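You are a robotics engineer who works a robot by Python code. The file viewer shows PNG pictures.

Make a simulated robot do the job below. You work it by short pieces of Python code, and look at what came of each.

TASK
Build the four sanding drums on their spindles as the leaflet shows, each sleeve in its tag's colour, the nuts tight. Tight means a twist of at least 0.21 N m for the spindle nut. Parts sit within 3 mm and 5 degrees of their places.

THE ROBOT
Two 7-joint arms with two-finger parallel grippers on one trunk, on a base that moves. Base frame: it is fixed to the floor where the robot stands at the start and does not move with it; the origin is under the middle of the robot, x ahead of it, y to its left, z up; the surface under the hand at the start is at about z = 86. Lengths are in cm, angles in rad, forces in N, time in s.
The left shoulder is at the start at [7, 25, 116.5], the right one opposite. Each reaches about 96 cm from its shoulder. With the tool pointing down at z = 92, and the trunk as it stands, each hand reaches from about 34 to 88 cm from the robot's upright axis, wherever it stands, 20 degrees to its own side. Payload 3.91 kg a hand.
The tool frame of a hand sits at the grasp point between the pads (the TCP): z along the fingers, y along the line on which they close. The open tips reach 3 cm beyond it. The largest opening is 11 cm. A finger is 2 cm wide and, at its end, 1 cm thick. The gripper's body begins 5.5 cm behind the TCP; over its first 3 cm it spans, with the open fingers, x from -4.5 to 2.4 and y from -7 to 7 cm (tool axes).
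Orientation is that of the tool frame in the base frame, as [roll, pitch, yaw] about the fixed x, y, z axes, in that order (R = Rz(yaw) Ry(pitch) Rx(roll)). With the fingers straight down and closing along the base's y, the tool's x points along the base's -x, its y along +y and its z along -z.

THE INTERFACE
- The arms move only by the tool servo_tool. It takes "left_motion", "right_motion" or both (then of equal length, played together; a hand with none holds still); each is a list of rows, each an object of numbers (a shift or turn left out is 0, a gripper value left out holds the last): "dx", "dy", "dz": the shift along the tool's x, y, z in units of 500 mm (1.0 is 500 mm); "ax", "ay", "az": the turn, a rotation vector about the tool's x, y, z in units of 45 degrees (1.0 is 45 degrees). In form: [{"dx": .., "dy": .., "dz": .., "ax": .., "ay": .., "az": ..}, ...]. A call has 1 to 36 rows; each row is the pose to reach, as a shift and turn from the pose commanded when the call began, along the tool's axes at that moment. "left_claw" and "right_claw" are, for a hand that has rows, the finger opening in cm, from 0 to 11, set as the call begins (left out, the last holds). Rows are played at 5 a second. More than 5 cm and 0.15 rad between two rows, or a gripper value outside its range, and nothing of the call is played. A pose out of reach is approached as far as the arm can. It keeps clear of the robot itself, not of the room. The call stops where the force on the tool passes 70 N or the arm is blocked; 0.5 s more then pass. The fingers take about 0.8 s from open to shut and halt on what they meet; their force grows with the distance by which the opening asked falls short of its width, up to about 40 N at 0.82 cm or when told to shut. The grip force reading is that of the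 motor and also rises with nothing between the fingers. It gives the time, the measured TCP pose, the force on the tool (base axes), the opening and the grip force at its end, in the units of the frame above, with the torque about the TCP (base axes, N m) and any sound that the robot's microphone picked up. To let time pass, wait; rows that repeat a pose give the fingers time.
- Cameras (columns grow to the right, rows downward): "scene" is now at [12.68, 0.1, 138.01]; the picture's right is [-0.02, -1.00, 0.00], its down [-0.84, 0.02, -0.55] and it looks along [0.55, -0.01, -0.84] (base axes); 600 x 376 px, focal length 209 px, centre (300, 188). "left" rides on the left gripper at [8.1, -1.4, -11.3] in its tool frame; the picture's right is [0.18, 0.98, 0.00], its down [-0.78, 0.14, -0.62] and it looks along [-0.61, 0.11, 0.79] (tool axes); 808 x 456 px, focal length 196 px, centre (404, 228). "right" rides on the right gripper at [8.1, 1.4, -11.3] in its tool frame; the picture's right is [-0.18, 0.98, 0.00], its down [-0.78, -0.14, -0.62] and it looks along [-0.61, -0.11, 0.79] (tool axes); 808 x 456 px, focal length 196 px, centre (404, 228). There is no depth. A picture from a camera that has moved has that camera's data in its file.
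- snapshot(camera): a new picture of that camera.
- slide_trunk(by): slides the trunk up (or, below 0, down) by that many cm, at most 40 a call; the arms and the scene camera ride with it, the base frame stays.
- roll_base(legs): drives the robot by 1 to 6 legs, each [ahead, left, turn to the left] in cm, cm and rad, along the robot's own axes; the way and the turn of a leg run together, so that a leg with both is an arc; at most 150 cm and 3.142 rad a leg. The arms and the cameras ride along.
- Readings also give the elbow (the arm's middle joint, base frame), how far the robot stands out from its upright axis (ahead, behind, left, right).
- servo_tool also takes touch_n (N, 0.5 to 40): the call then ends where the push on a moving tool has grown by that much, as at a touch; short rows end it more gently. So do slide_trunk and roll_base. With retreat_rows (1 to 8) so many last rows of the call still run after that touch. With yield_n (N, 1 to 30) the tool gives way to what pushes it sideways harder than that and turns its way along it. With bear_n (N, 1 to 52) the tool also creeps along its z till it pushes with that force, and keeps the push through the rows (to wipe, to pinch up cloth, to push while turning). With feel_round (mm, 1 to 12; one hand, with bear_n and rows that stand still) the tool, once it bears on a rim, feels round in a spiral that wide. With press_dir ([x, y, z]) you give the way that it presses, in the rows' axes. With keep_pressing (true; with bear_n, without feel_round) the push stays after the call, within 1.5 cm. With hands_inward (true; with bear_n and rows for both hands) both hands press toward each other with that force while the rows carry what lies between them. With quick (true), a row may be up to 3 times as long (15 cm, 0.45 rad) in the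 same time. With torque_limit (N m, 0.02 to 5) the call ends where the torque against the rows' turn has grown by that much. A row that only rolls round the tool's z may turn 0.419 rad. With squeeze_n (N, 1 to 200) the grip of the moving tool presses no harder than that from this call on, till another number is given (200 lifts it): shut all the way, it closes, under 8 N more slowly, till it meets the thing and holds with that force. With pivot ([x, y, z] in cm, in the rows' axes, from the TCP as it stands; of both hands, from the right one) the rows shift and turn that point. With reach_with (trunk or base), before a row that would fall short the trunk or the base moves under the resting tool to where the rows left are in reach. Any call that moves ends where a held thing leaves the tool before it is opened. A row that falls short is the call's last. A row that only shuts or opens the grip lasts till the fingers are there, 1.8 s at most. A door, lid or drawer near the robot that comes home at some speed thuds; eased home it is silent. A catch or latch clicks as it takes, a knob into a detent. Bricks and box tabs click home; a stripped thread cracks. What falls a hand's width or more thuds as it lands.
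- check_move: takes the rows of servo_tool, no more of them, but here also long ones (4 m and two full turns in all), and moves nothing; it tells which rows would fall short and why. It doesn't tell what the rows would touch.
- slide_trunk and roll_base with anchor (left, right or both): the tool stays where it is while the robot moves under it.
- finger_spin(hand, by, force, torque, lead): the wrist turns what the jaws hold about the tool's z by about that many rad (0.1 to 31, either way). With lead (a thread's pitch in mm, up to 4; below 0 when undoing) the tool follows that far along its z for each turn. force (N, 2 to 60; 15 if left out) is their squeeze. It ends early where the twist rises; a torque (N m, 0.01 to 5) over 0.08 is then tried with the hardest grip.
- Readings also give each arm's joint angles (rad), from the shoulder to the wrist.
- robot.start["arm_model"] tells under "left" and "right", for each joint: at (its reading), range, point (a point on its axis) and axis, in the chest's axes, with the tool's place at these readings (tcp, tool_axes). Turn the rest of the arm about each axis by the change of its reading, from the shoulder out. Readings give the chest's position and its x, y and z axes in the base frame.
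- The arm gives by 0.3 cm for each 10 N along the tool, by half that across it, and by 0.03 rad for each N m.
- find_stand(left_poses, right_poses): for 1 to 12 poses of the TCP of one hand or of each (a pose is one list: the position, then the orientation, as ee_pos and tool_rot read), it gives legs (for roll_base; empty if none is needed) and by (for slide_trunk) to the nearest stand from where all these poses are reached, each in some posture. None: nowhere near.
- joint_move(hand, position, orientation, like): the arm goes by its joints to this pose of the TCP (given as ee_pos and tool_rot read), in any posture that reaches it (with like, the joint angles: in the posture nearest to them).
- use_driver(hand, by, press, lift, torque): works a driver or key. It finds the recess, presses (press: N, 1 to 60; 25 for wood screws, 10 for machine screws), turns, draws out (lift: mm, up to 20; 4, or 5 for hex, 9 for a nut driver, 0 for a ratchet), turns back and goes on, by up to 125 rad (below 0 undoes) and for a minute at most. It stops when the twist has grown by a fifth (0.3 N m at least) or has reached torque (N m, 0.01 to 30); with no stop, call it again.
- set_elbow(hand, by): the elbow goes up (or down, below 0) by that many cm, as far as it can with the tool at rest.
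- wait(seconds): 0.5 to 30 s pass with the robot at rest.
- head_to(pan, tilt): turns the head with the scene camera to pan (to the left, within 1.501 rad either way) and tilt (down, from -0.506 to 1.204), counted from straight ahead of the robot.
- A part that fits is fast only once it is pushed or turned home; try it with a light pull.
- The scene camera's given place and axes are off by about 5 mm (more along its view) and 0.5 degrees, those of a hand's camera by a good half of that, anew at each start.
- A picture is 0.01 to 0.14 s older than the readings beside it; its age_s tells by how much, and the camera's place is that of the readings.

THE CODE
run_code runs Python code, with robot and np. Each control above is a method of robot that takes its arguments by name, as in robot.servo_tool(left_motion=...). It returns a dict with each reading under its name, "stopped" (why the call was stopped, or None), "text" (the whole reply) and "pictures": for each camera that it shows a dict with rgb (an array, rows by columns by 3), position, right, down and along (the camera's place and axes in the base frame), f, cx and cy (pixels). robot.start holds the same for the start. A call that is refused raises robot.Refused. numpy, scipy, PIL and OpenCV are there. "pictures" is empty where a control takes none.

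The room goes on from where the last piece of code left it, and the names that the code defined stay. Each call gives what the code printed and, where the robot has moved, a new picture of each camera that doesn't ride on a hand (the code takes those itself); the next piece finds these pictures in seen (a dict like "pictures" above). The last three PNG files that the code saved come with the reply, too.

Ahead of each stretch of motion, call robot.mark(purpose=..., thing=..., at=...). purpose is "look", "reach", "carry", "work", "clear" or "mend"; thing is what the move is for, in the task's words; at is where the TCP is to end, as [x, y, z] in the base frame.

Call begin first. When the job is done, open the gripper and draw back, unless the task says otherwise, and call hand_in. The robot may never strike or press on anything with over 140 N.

Request:
begin()

```text
The code runs in /workdir/runs/start0.
time: 0.0
left_ee_pos: [44.6, 50.79, 121.67]
left_tool_rot: [-3.14, -0.002, -3.139]
left_contact_force: [-0.2, 0.5, 0.9]
left_torque: [-0.01, -0.01, 0.01]
left_grip_width: 10.99
left_gripper_force: 0.1
left_joint angles: [-0.019, 2.011, 0.311, 1.792, 2.068, -1.73, 0.337]
left_elbow: [9.22, 60.79, 134.07]
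right_ee_pos: [41.99, 6.29, 116.86]
right_tool_rot: [-3.14, -0.001, 3.141]
right_contact_force: [-0.4, 0.9, -0.2]
right_torque: [-0.02, 0.02, 0.01]
right_grip_width: 11.0
right_gripper_force: 0.0
right_joint angles: [1.637, 0.093, -1.103, 1.822, -1.377, 2.009, -1.354]
right_elbow: [46.79, -26.9, 120.04]
trunk travel left (down, up): [-60.0, 34.0]
robot x, y, heading: [-0.01, 0.14, -0.003]
stands out: [53.8, 29.0, 69.3, 34.1]
chest position: [0.32, 0.13, 116.48]
chest axes: [[1.0, 0.0, -0.0032], [0.0, 1.0, -0.0019], [0.0032, 0.0019, 1.0]]
head pan, tilt: [-0.023, 0.986]
at 0 s; pictures: scene
```

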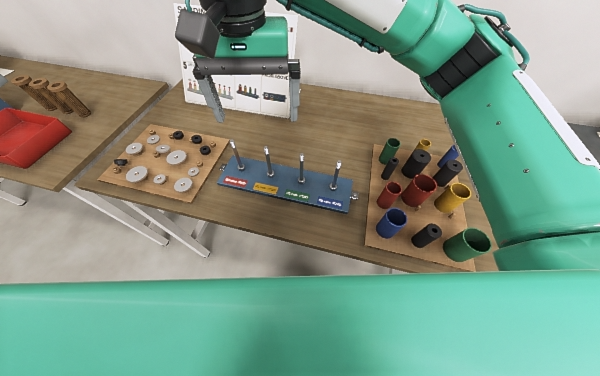

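```python
from PIL import Image
import json
print(robot.start.keys())
print(robot.start['arm_model'])
def snap(c):
    r=robot.snapshot(camera=c)
    return r['pictures'][c]
P={c:snap(c) for c in ['scene','left','right']}
for c,p in P.items():
    print(c,{k:v for k,v in p.items() if k!='rgb'})
    im=Image.fromarray(p['rgb']); im=im.resize((im.width*2,im.height*2),Image.LANCZOS); im.save(f'{c}0.png')
```

```text
dict_keys(['stopped', 'text', 'time', 'left_ee_pos', 'left_tool_rot', 'left_contact_force', 'left_torque', 'left_grip_width', 'left_gripper_force', 'left_joint angles', 'left_elbow', 'right_ee_pos', 'right_tool_rot', 'right_contact_force', 'right_torque', 'right_grip_width', 'right_gripper_force', 'right_joint angles', 'right_elbow', 'trunk travel left (down, up)', 'robot x, y, heading', 'stands out', 'chest position', 'chest axes', 'head pan, tilt', 'pictures', 'arm_model'])
{'left': {'at': [-0.01885, 2.01044, 0.31154, 1.79176, 2.06752, -1.72962, 0.33685], 'range': [[-1.15192, 2.96706], [-0.40143, 2.56563], [-2.56563, 2.56563], [0.03491, 2.51327], [-2.86234, 2.86234], [-2.00713, 2.00713], [-3.00197, 3.00197]], 'point': [[6.63, 17.21, 0.09], [6.63, 24.77, 0.1], [6.71, 35.62, 5.23], [8.81, 60.67, 17.72], [20.27, 58.52, 20.59], [43.7, 50.32, 24.67], [43.73, 50.34, 19.17]], 'axis': [[0.0, -1.0, -0.0019], [0.9999, 0.0, -0.0156], [-0.0066, -0.9041, -0.4274], [0.293, 0.4069, -0.8652], [-0.9314, 0.326, -0.1622], [-0.3296, -0.9441, -0.0048], [-0.0054, -0.0032, 1.0]], 'slides': [False, False, False, False, False, False, False], 'tcp': [43.81, 50.38, 5.67], 'tool_axes': [[-1.0, -0.0009, -0.0054], [-0.0009, 1.0, 0.0032], [0.0054, 0.0032, -1.0]]}, 'right': {'at': [1.6366, 0.0925, -1.10375, 1.82212, -1.37741, 2.00818, -1.35368], 'range': [[-1.15192, 2.96706], [-0.40143, 2.56563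], [-2.56563, 2.56563], [0.03491, 2.51327], [-2.86234, 2.86234], [-2.00713, 2.00713], [-3.00197, 3.00197]], 'point': [[6.63, -17.67, 0.02], [6.63, -25.23, 0.01], [18.55, -26.34, 0.83], [46.47, -27.15, 3.65], [46.08, -16.43, 9.05], [41.12, 5.8, 19.74], [41.15, 5.81, 14.24]], 'axis': [[0.0, -1.0, -0.0019], [0.0688, 0.0019, -0.9976], [0.9934, -0.0924, 0.0684], [-0.1029, -0.45, 0.8871], [-0.1973, 0.8833, 0.4252], [-0.9765, -0.2154, -0.0058], [0.0053, 0.0029, -1.0]], 'slides': [False, False, False, False, False, False, False], 'tcp': [41.22, 5.85, 0.74], 'tool_axes': [[-1.0, 0.0001, -0.0053], [0.0001, 1.0, 0.0029], [0.0053, 0.0029, -1.0]]}}
scene {'position': array([1.2680e+01, 1.0000e-01, 1.3801e+02]), 'right': array([-0.0234, -0.9997,  0.002 ]), 'down': array([-0.8356,  0.0184, -0.549 ]), 'along': array([ 0.5488, -0.0145, -0.8358]), 'f': 208.8, 'cx': 300.0, 'cy': 188.0, 'age_s': 0.044}
left {'position': array([ 36.4 ,  49.41, 132.86]), 'right': array([-0.179 ,  0.9838, -0.0011]), 'down': array([0.7747, 0.1416, 0.6163]), 'along': array([ 0.6066,  0.1093, -0.7875]), 'f': 195.7, 'cx': 404.0, 'cy': 228.0, 'age_s': 0.039}
right {'position': array([ 34.02,   7.58, 128.26]), 'right': array([ 1.793e-01,  9.838e-01, -1.000e-04]), 'down': array([ 0.7763, -0.1415,  0.6143]), 'along': array([ 0.6043, -0.1103, -0.7891]), 'f': 195.7, 'cx': 404.0, 'cy': 228.0, 'age_s': 0.038}
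at 0 s; pictures: scene0.png, left0.png, right0.png
```

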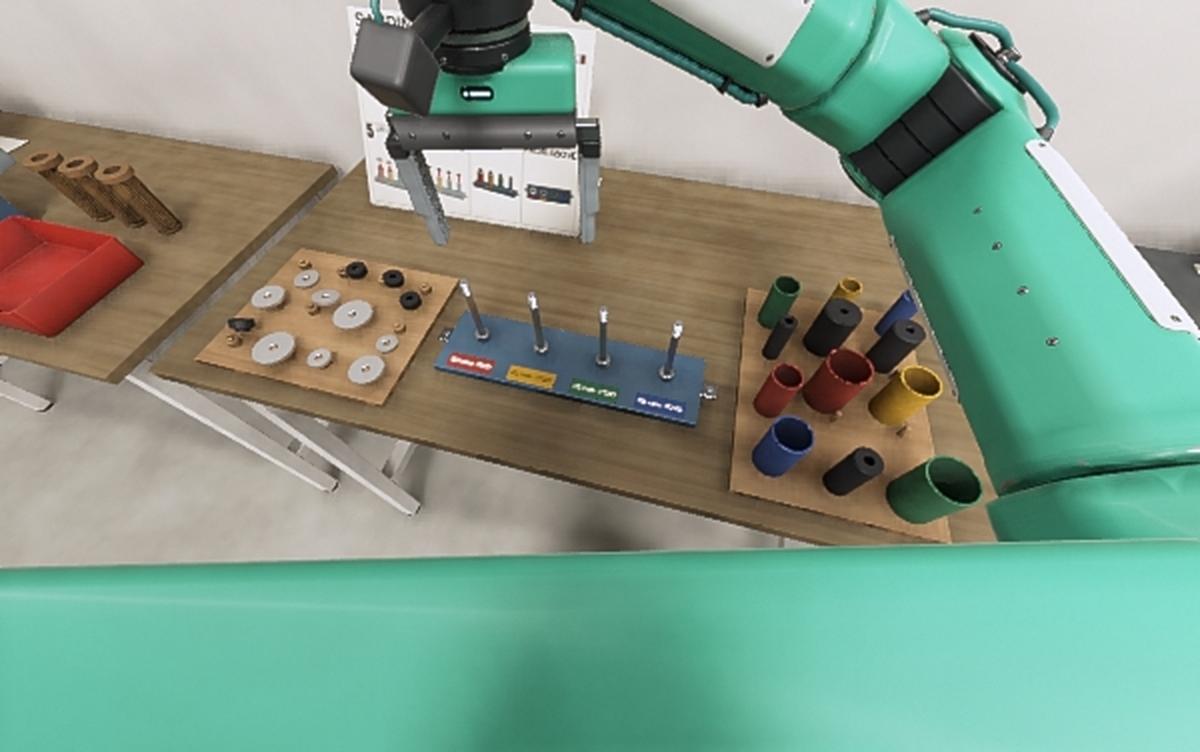

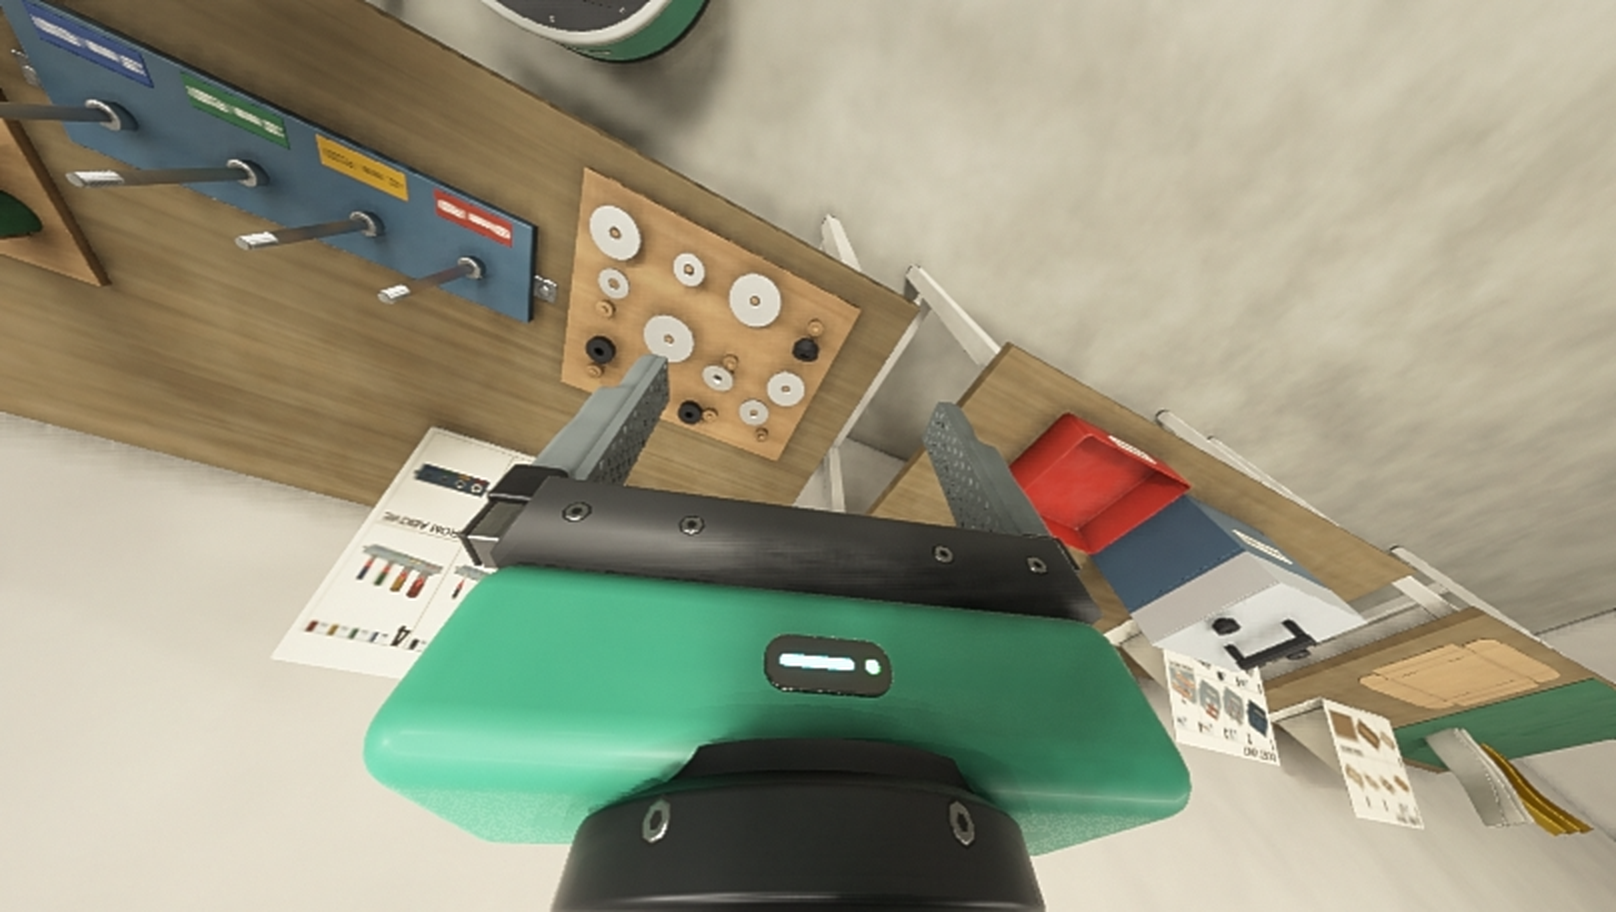

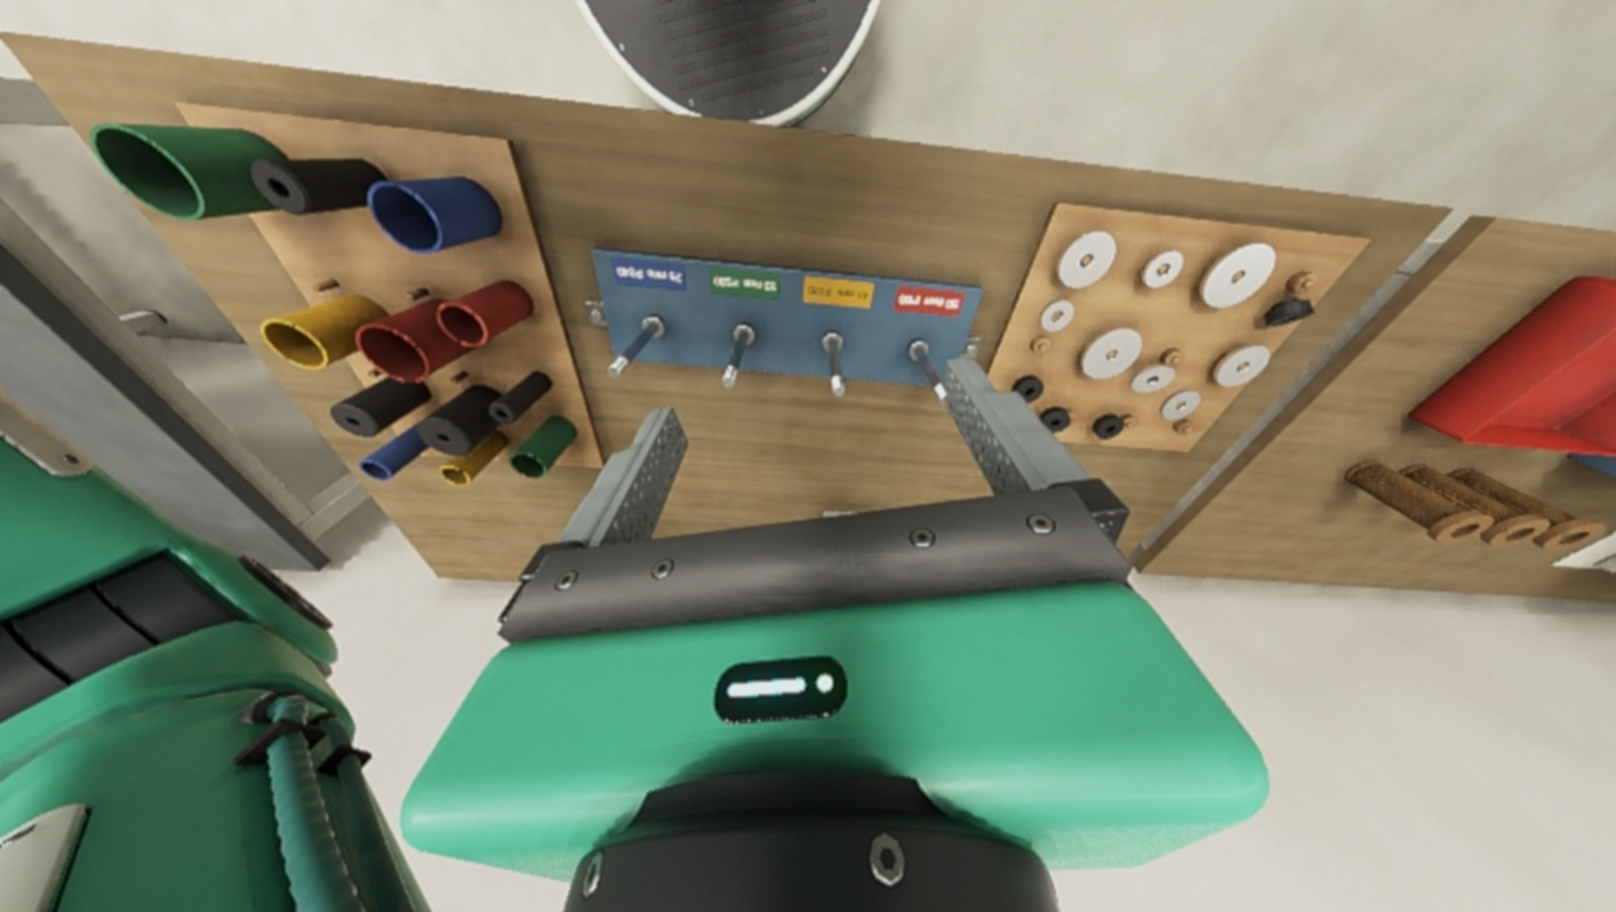

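```python
import cv2, pickle
from scipy.spatial.transform import Rotation as Rot
def snapavg(c,n=6):
    ps=[snap(c) for _ in range(n)]
    p=dict(ps[-1]); p['rgb']=np.clip(np.mean([q['rgb'].astype(float) for q in ps],0)+.5,0,255).astype(np.uint8)
    return p
def ray(p,u,v):
    d=np.array(p['along'])+np.array(p['right'])*(u-p['cx'])/p['f']+np.array(p['down'])*(v-p['cy'])/p['f']
    return d/np.linalg.norm(d)
def bp(p,u,v,z):
    d=ray(p,u,v); o=np.array(p['position']); return o+d*(z-o[2])/d[2]
def proj(p,X):
    d=np.asarray(X,float)-np.array(p['position'])
    w=d@np.array(p['along'])
    return np.stack([p['cx']+p['f']*(d@np.array(p['right']))/w,p['cy']+p['f']*(d@np.array(p['down']))/w],-1)
def tri(obs):
    A=np.zeros((3,3));b=np.zeros(3)
    for p,u,v in obs:
        d=ray(p,u,v);M=np.eye(3)-np.outer(d,d);A+=M;b+=M@np.array(p['position'])
    X=np.linalg.solve(A,b)
    return X,[np.round(proj(p,X)-[u,v],1) for p,u,v in obs]
def crop(p,box,s,name,rot=False):
    im=Image.fromarray(p['rgb'] if isinstance(p,dict) else p).crop(box); im=im.resize((int(im.width*s),int(im.height*s)),Image.BICUBIC)
    if rot: im=im.rotate(180)
    im.save(name)
P0={c:snapavg(c) for c in ['scene','left','right']}
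crop(P0['scene'],(160,0,320,130),8,'a.png')
crop(P0['left'],(125,200,285,350),8,'b.png',True)
crop(P0['left'],(270,70,440,240),7,'c.png')
```

```text
at 0 s; pictures: a.png, b.png, c.png
```

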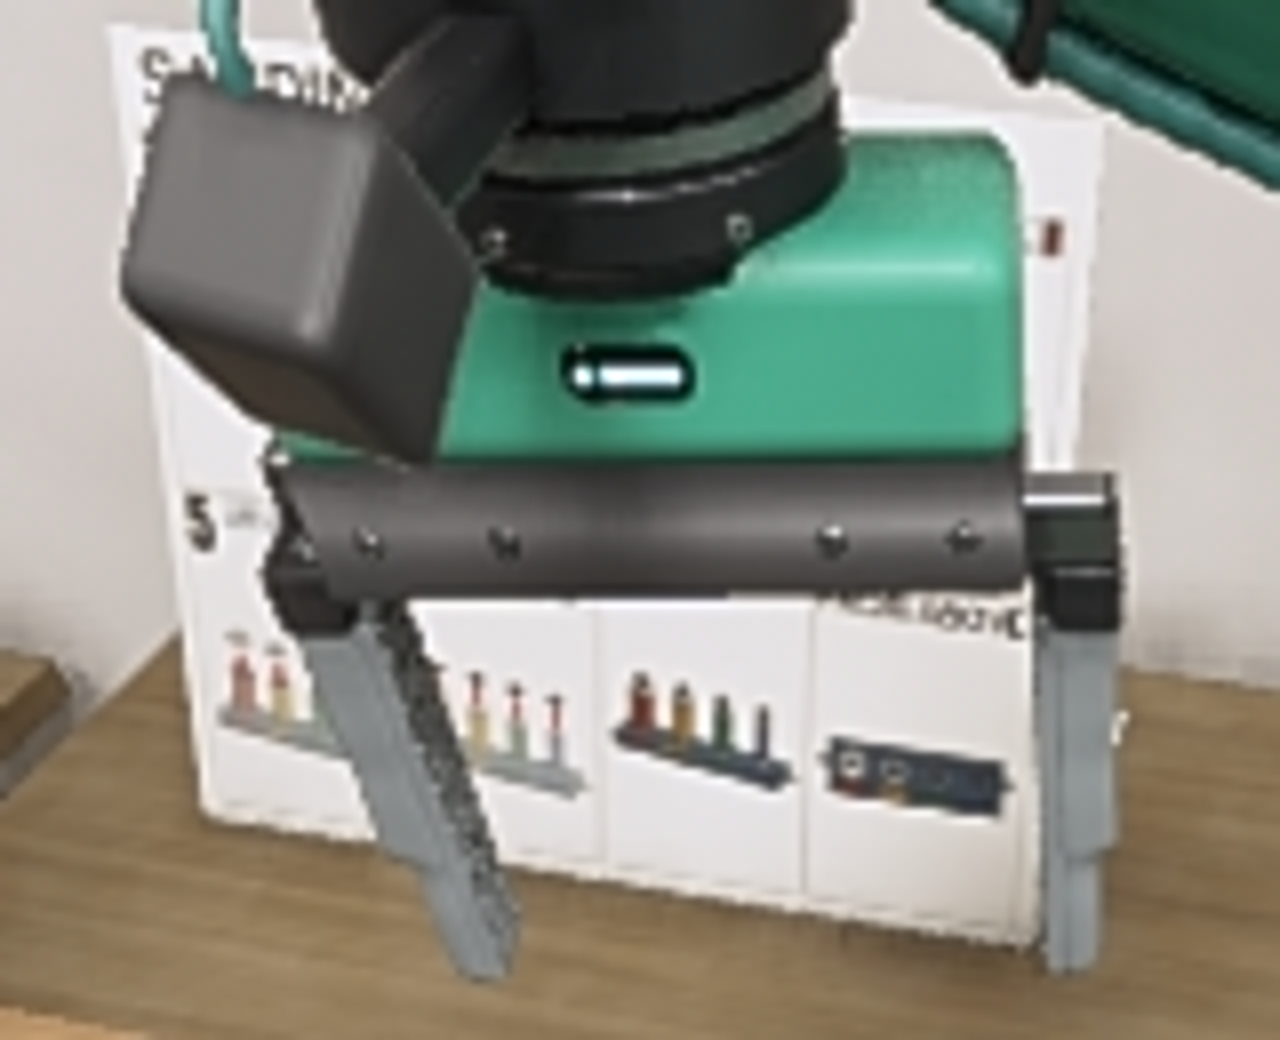

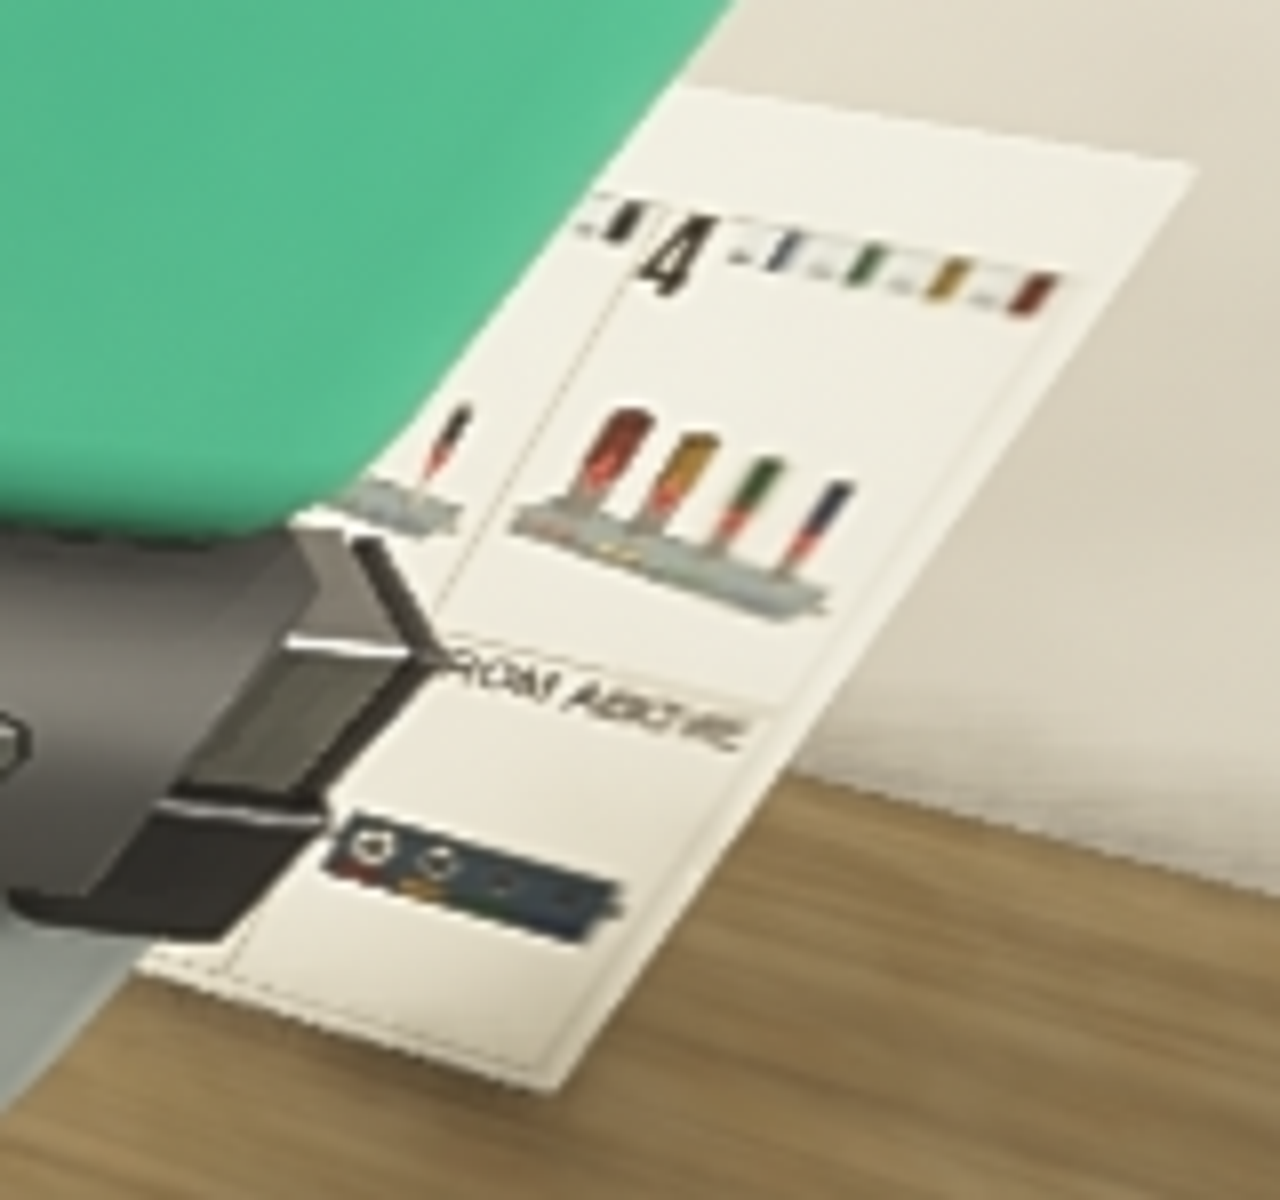

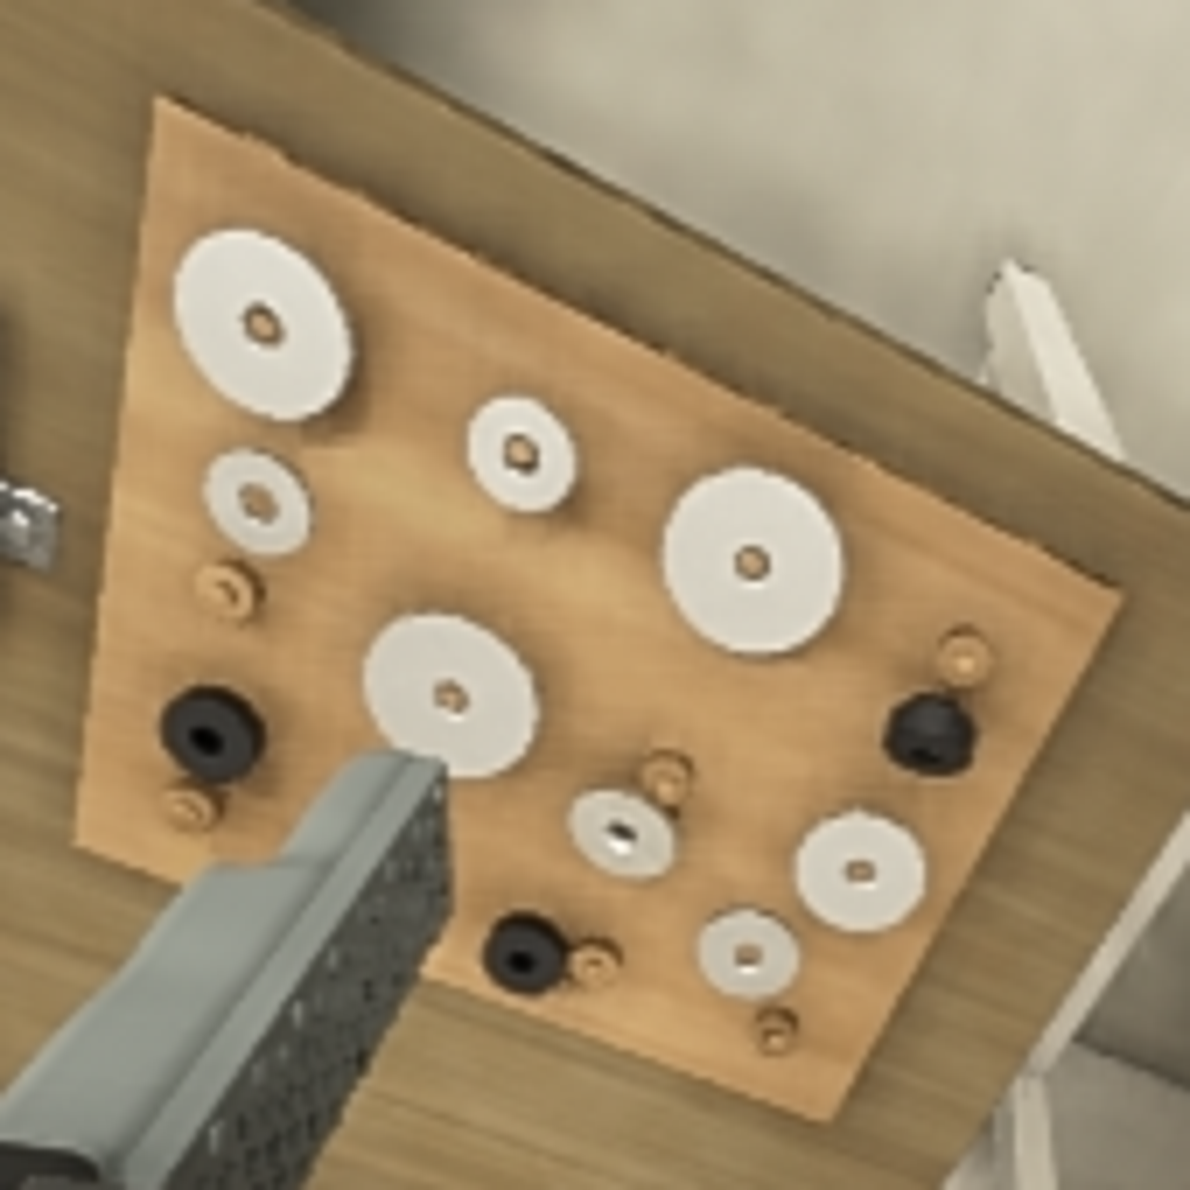

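```python
S,L,R=P0['scene'],P0['left'],P0['right']
print('leaf BR',tri([(S,289.4,118.1),(L,215.6,213.4)]))
print('leaf TR',tri([(S,298.1,15),(L,135.4,329.1)]))
print('leaf BL',bp(S,185,102,86))
crop(S,(205,130,370,225),8,'a.png')
crop(R,(285,110,505,210),6,'b.png')
crop(L,(0,0,290,170),5,'c.png')
```

```text
leaf BR (array([76.43965778,  2.53033315, 87.3218746 ]), [array([-0.3,  1.3]), array([-0.9,  1.5])])
leaf TR (array([ 90.78307287,  -1.15377087, 113.3059107 ]), [array([-0.1,  3. ]), array([-2.9,  3.5])])
leaf BL [89.81633873 45.10543205 86.        ]
at 0 s; pictures: a.png, b.png, c.png
```

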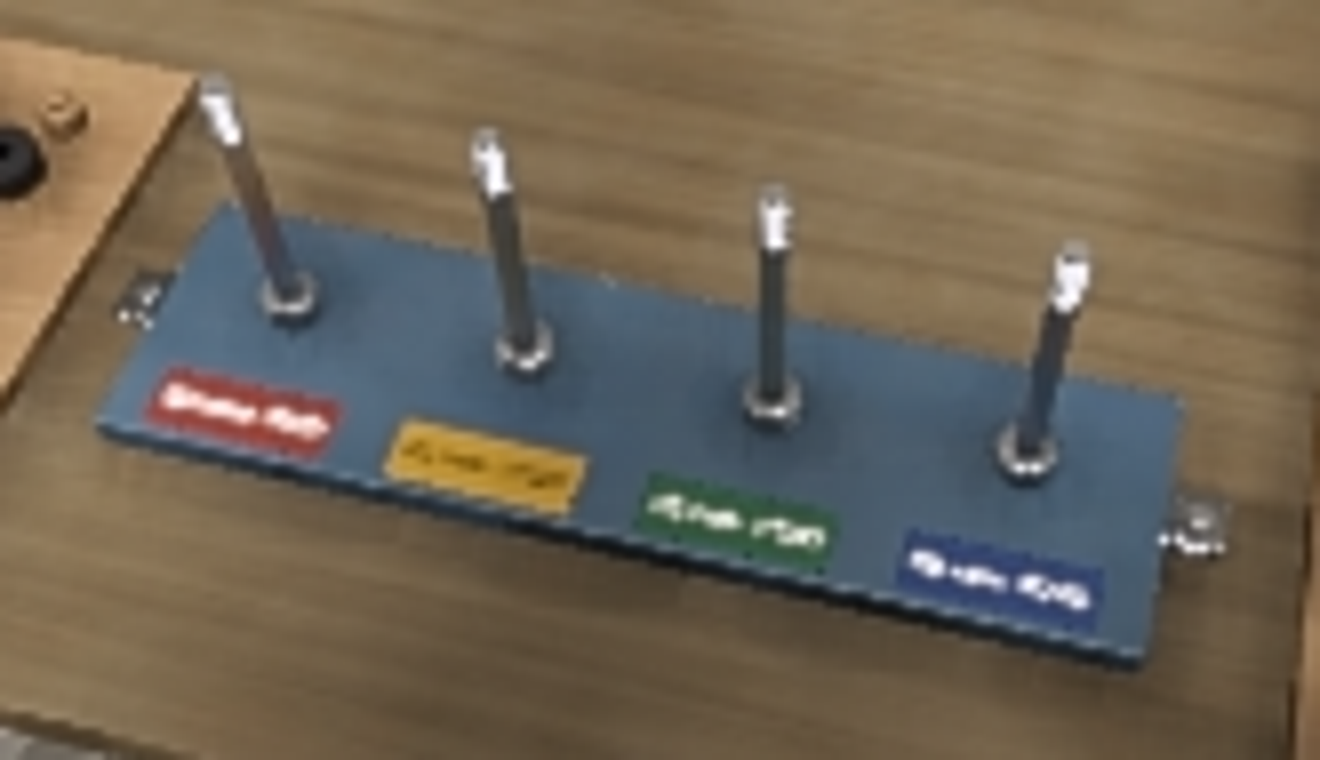

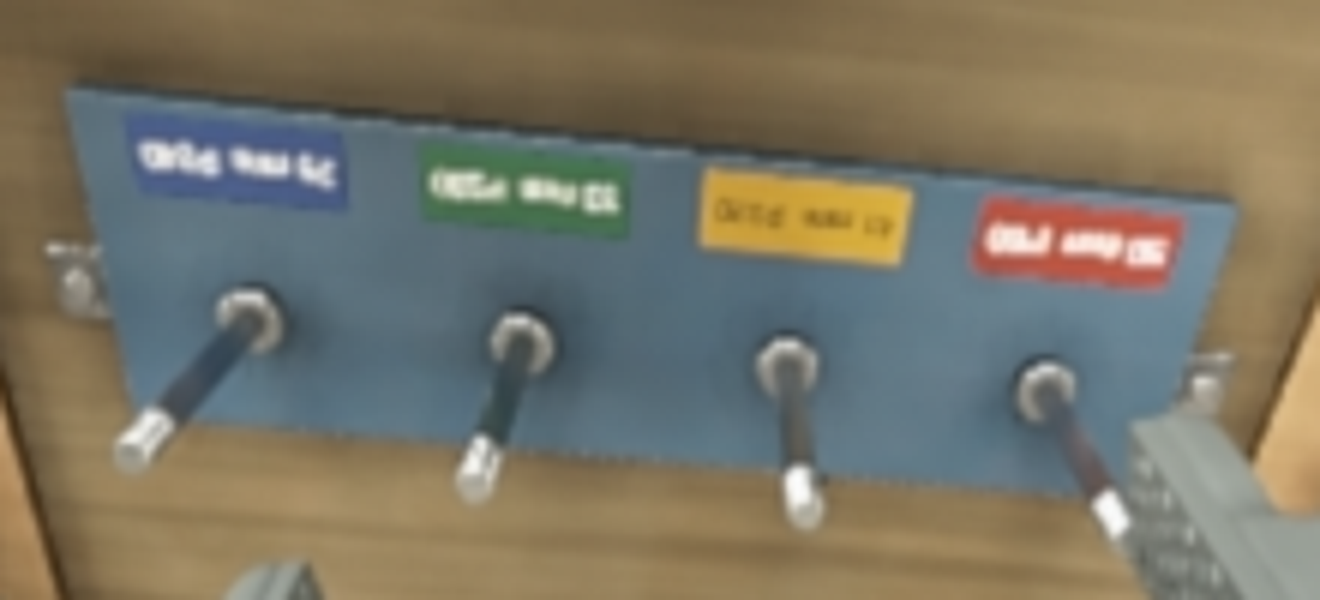

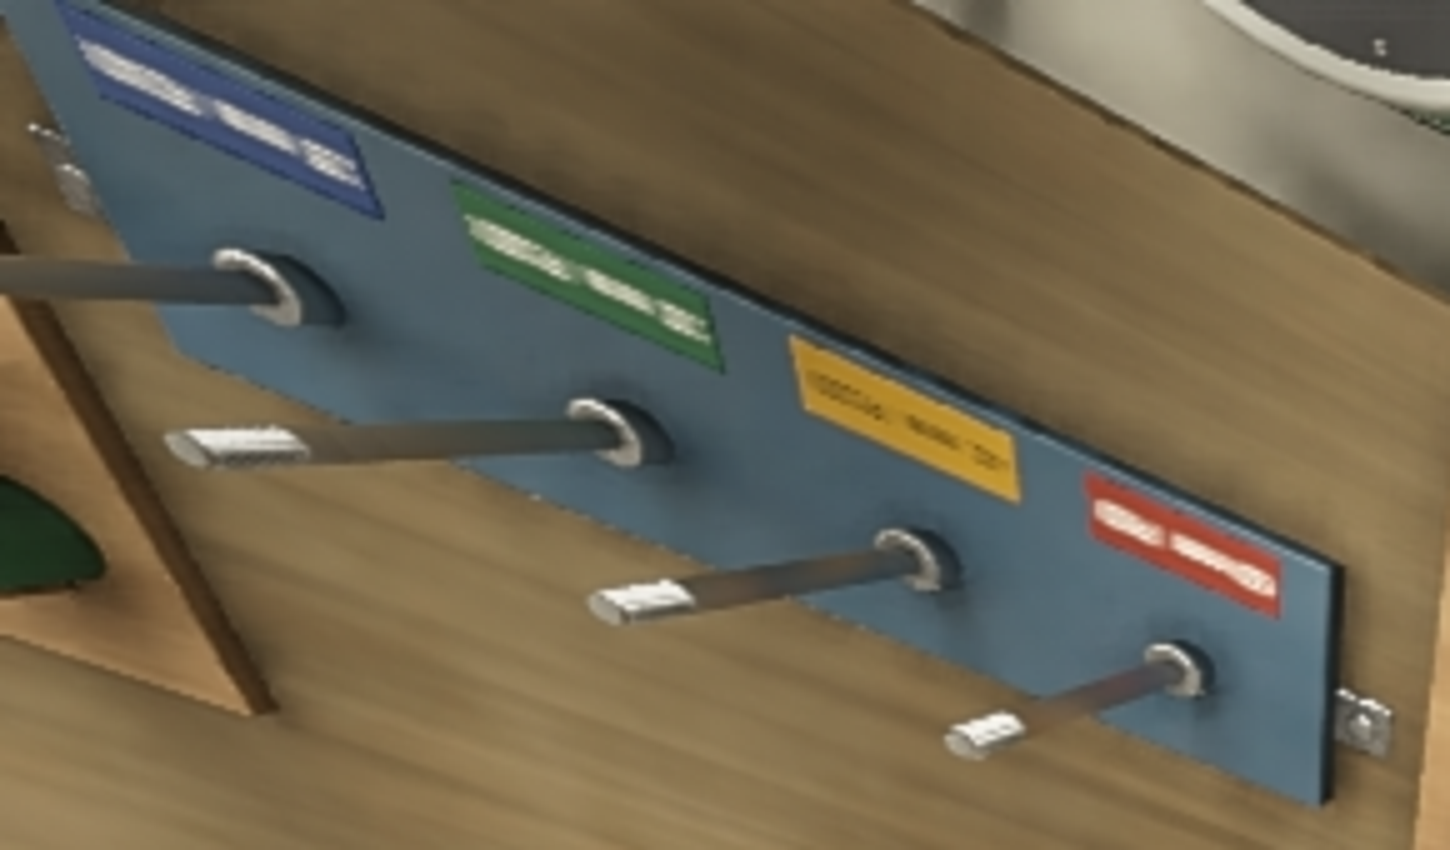

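```python
def cS(x,y): return (S,205+x/8,130+y/8)
def cR(x,y): return (R,285+x/6,110+y/6)
def cL(x,y): return (L,x/5,y/5)
print('tops')
print(tri([cS(213,88),cL(963,742)]))
print(tri([cS(487,140),cL(607,607),cR(806,513)]))
print(tri([cS(774,197),cL(187,448),cR(474,485)]))
print(tri([cS(1074,253),cR(132,455)]))
print('collar')
print(tri([cS(288,293),cL(1172,668),cR(1045,391)]))
print(tri([cS(524,345),cL(905,558),cR(787,367)]))
print(tri([cS(772,398),cL(603,433),cR(521,343)]))
print(tri([cS(1027,450),cL(256,286),cR(248,318)]))
print('plate')
print(tri([cS(97,421),cL(1332,568),cR(1236,207)]))
print(tri([cS(1143,654),cR(66,90)]))
print(tri([cS(225,203),cL(1322,806)]))
```

```text
tops
(array([52.27481664, 16.72131633, 99.64938365]), [array([-0.3,  1.3]), array([-1. ,  1.8])])
(array([49.91605123,  7.56746731, 99.43945428]), [array([0.7, 1.6]), array([-2. ,  1.7]), array([1.9, 0.1])])
(array([47.44316623, -1.28494966, 99.42192633]), [array([0.3, 1.3]), array([-2.3,  1.5]), array([1.2, 0. ])])
(array([ 44.78538893,  -9.94764213, 100.01586277]), [array([-0.4,  0.4]), array([-0.5,  0.7])])
collar
(array([52.3238474 , 16.40526795, 89.16932401]), [array([1. , 1.2]), array([-1. ,  1.2]), array([ 2.1, -0. ])])
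(array([49.8528432 ,  7.57067777, 89.14011996]), [array([0.7, 0.9]), array([-1. ,  0.8]), array([1.5, 0. ])])
(array([47.43677282, -1.34555083, 89.00984278]), [array([0.4, 0.7]), array([-1.1,  0.6]), array([1. , 0.1])])
(array([ 44.96026799, -10.19709053,  88.99314455]), [array([0.1, 0.9]), array([-1.4,  0.9]), array([0.9, 0.1])])
plate
(array([47.67152067, 23.01156167, 87.72777484]), [array([1.2, 1.2]), array([-0.8,  1.3]), array([ 2.6, -0.2])])
(array([ 37.51570144, -13.26859513,  88.24351728]), [array([-0.1,  0.1]), array([-0.1,  0.1])])
(array([57.94052712, 20.31074377, 87.99967067]), [array([-0.4,  1.2]), array([-0.8,  1.5])])
at 0 s; pictures: none, as the robot has not moved
```

```python
crop(S,(355,125,505,280),8,'a.png')
crop(R,(35,40,315,255),5,'b.png')
crop(R,(485,90,695,235),7,'c.png')
```

```text
at 0 s; pictures: a.png, b.png, c.png
```

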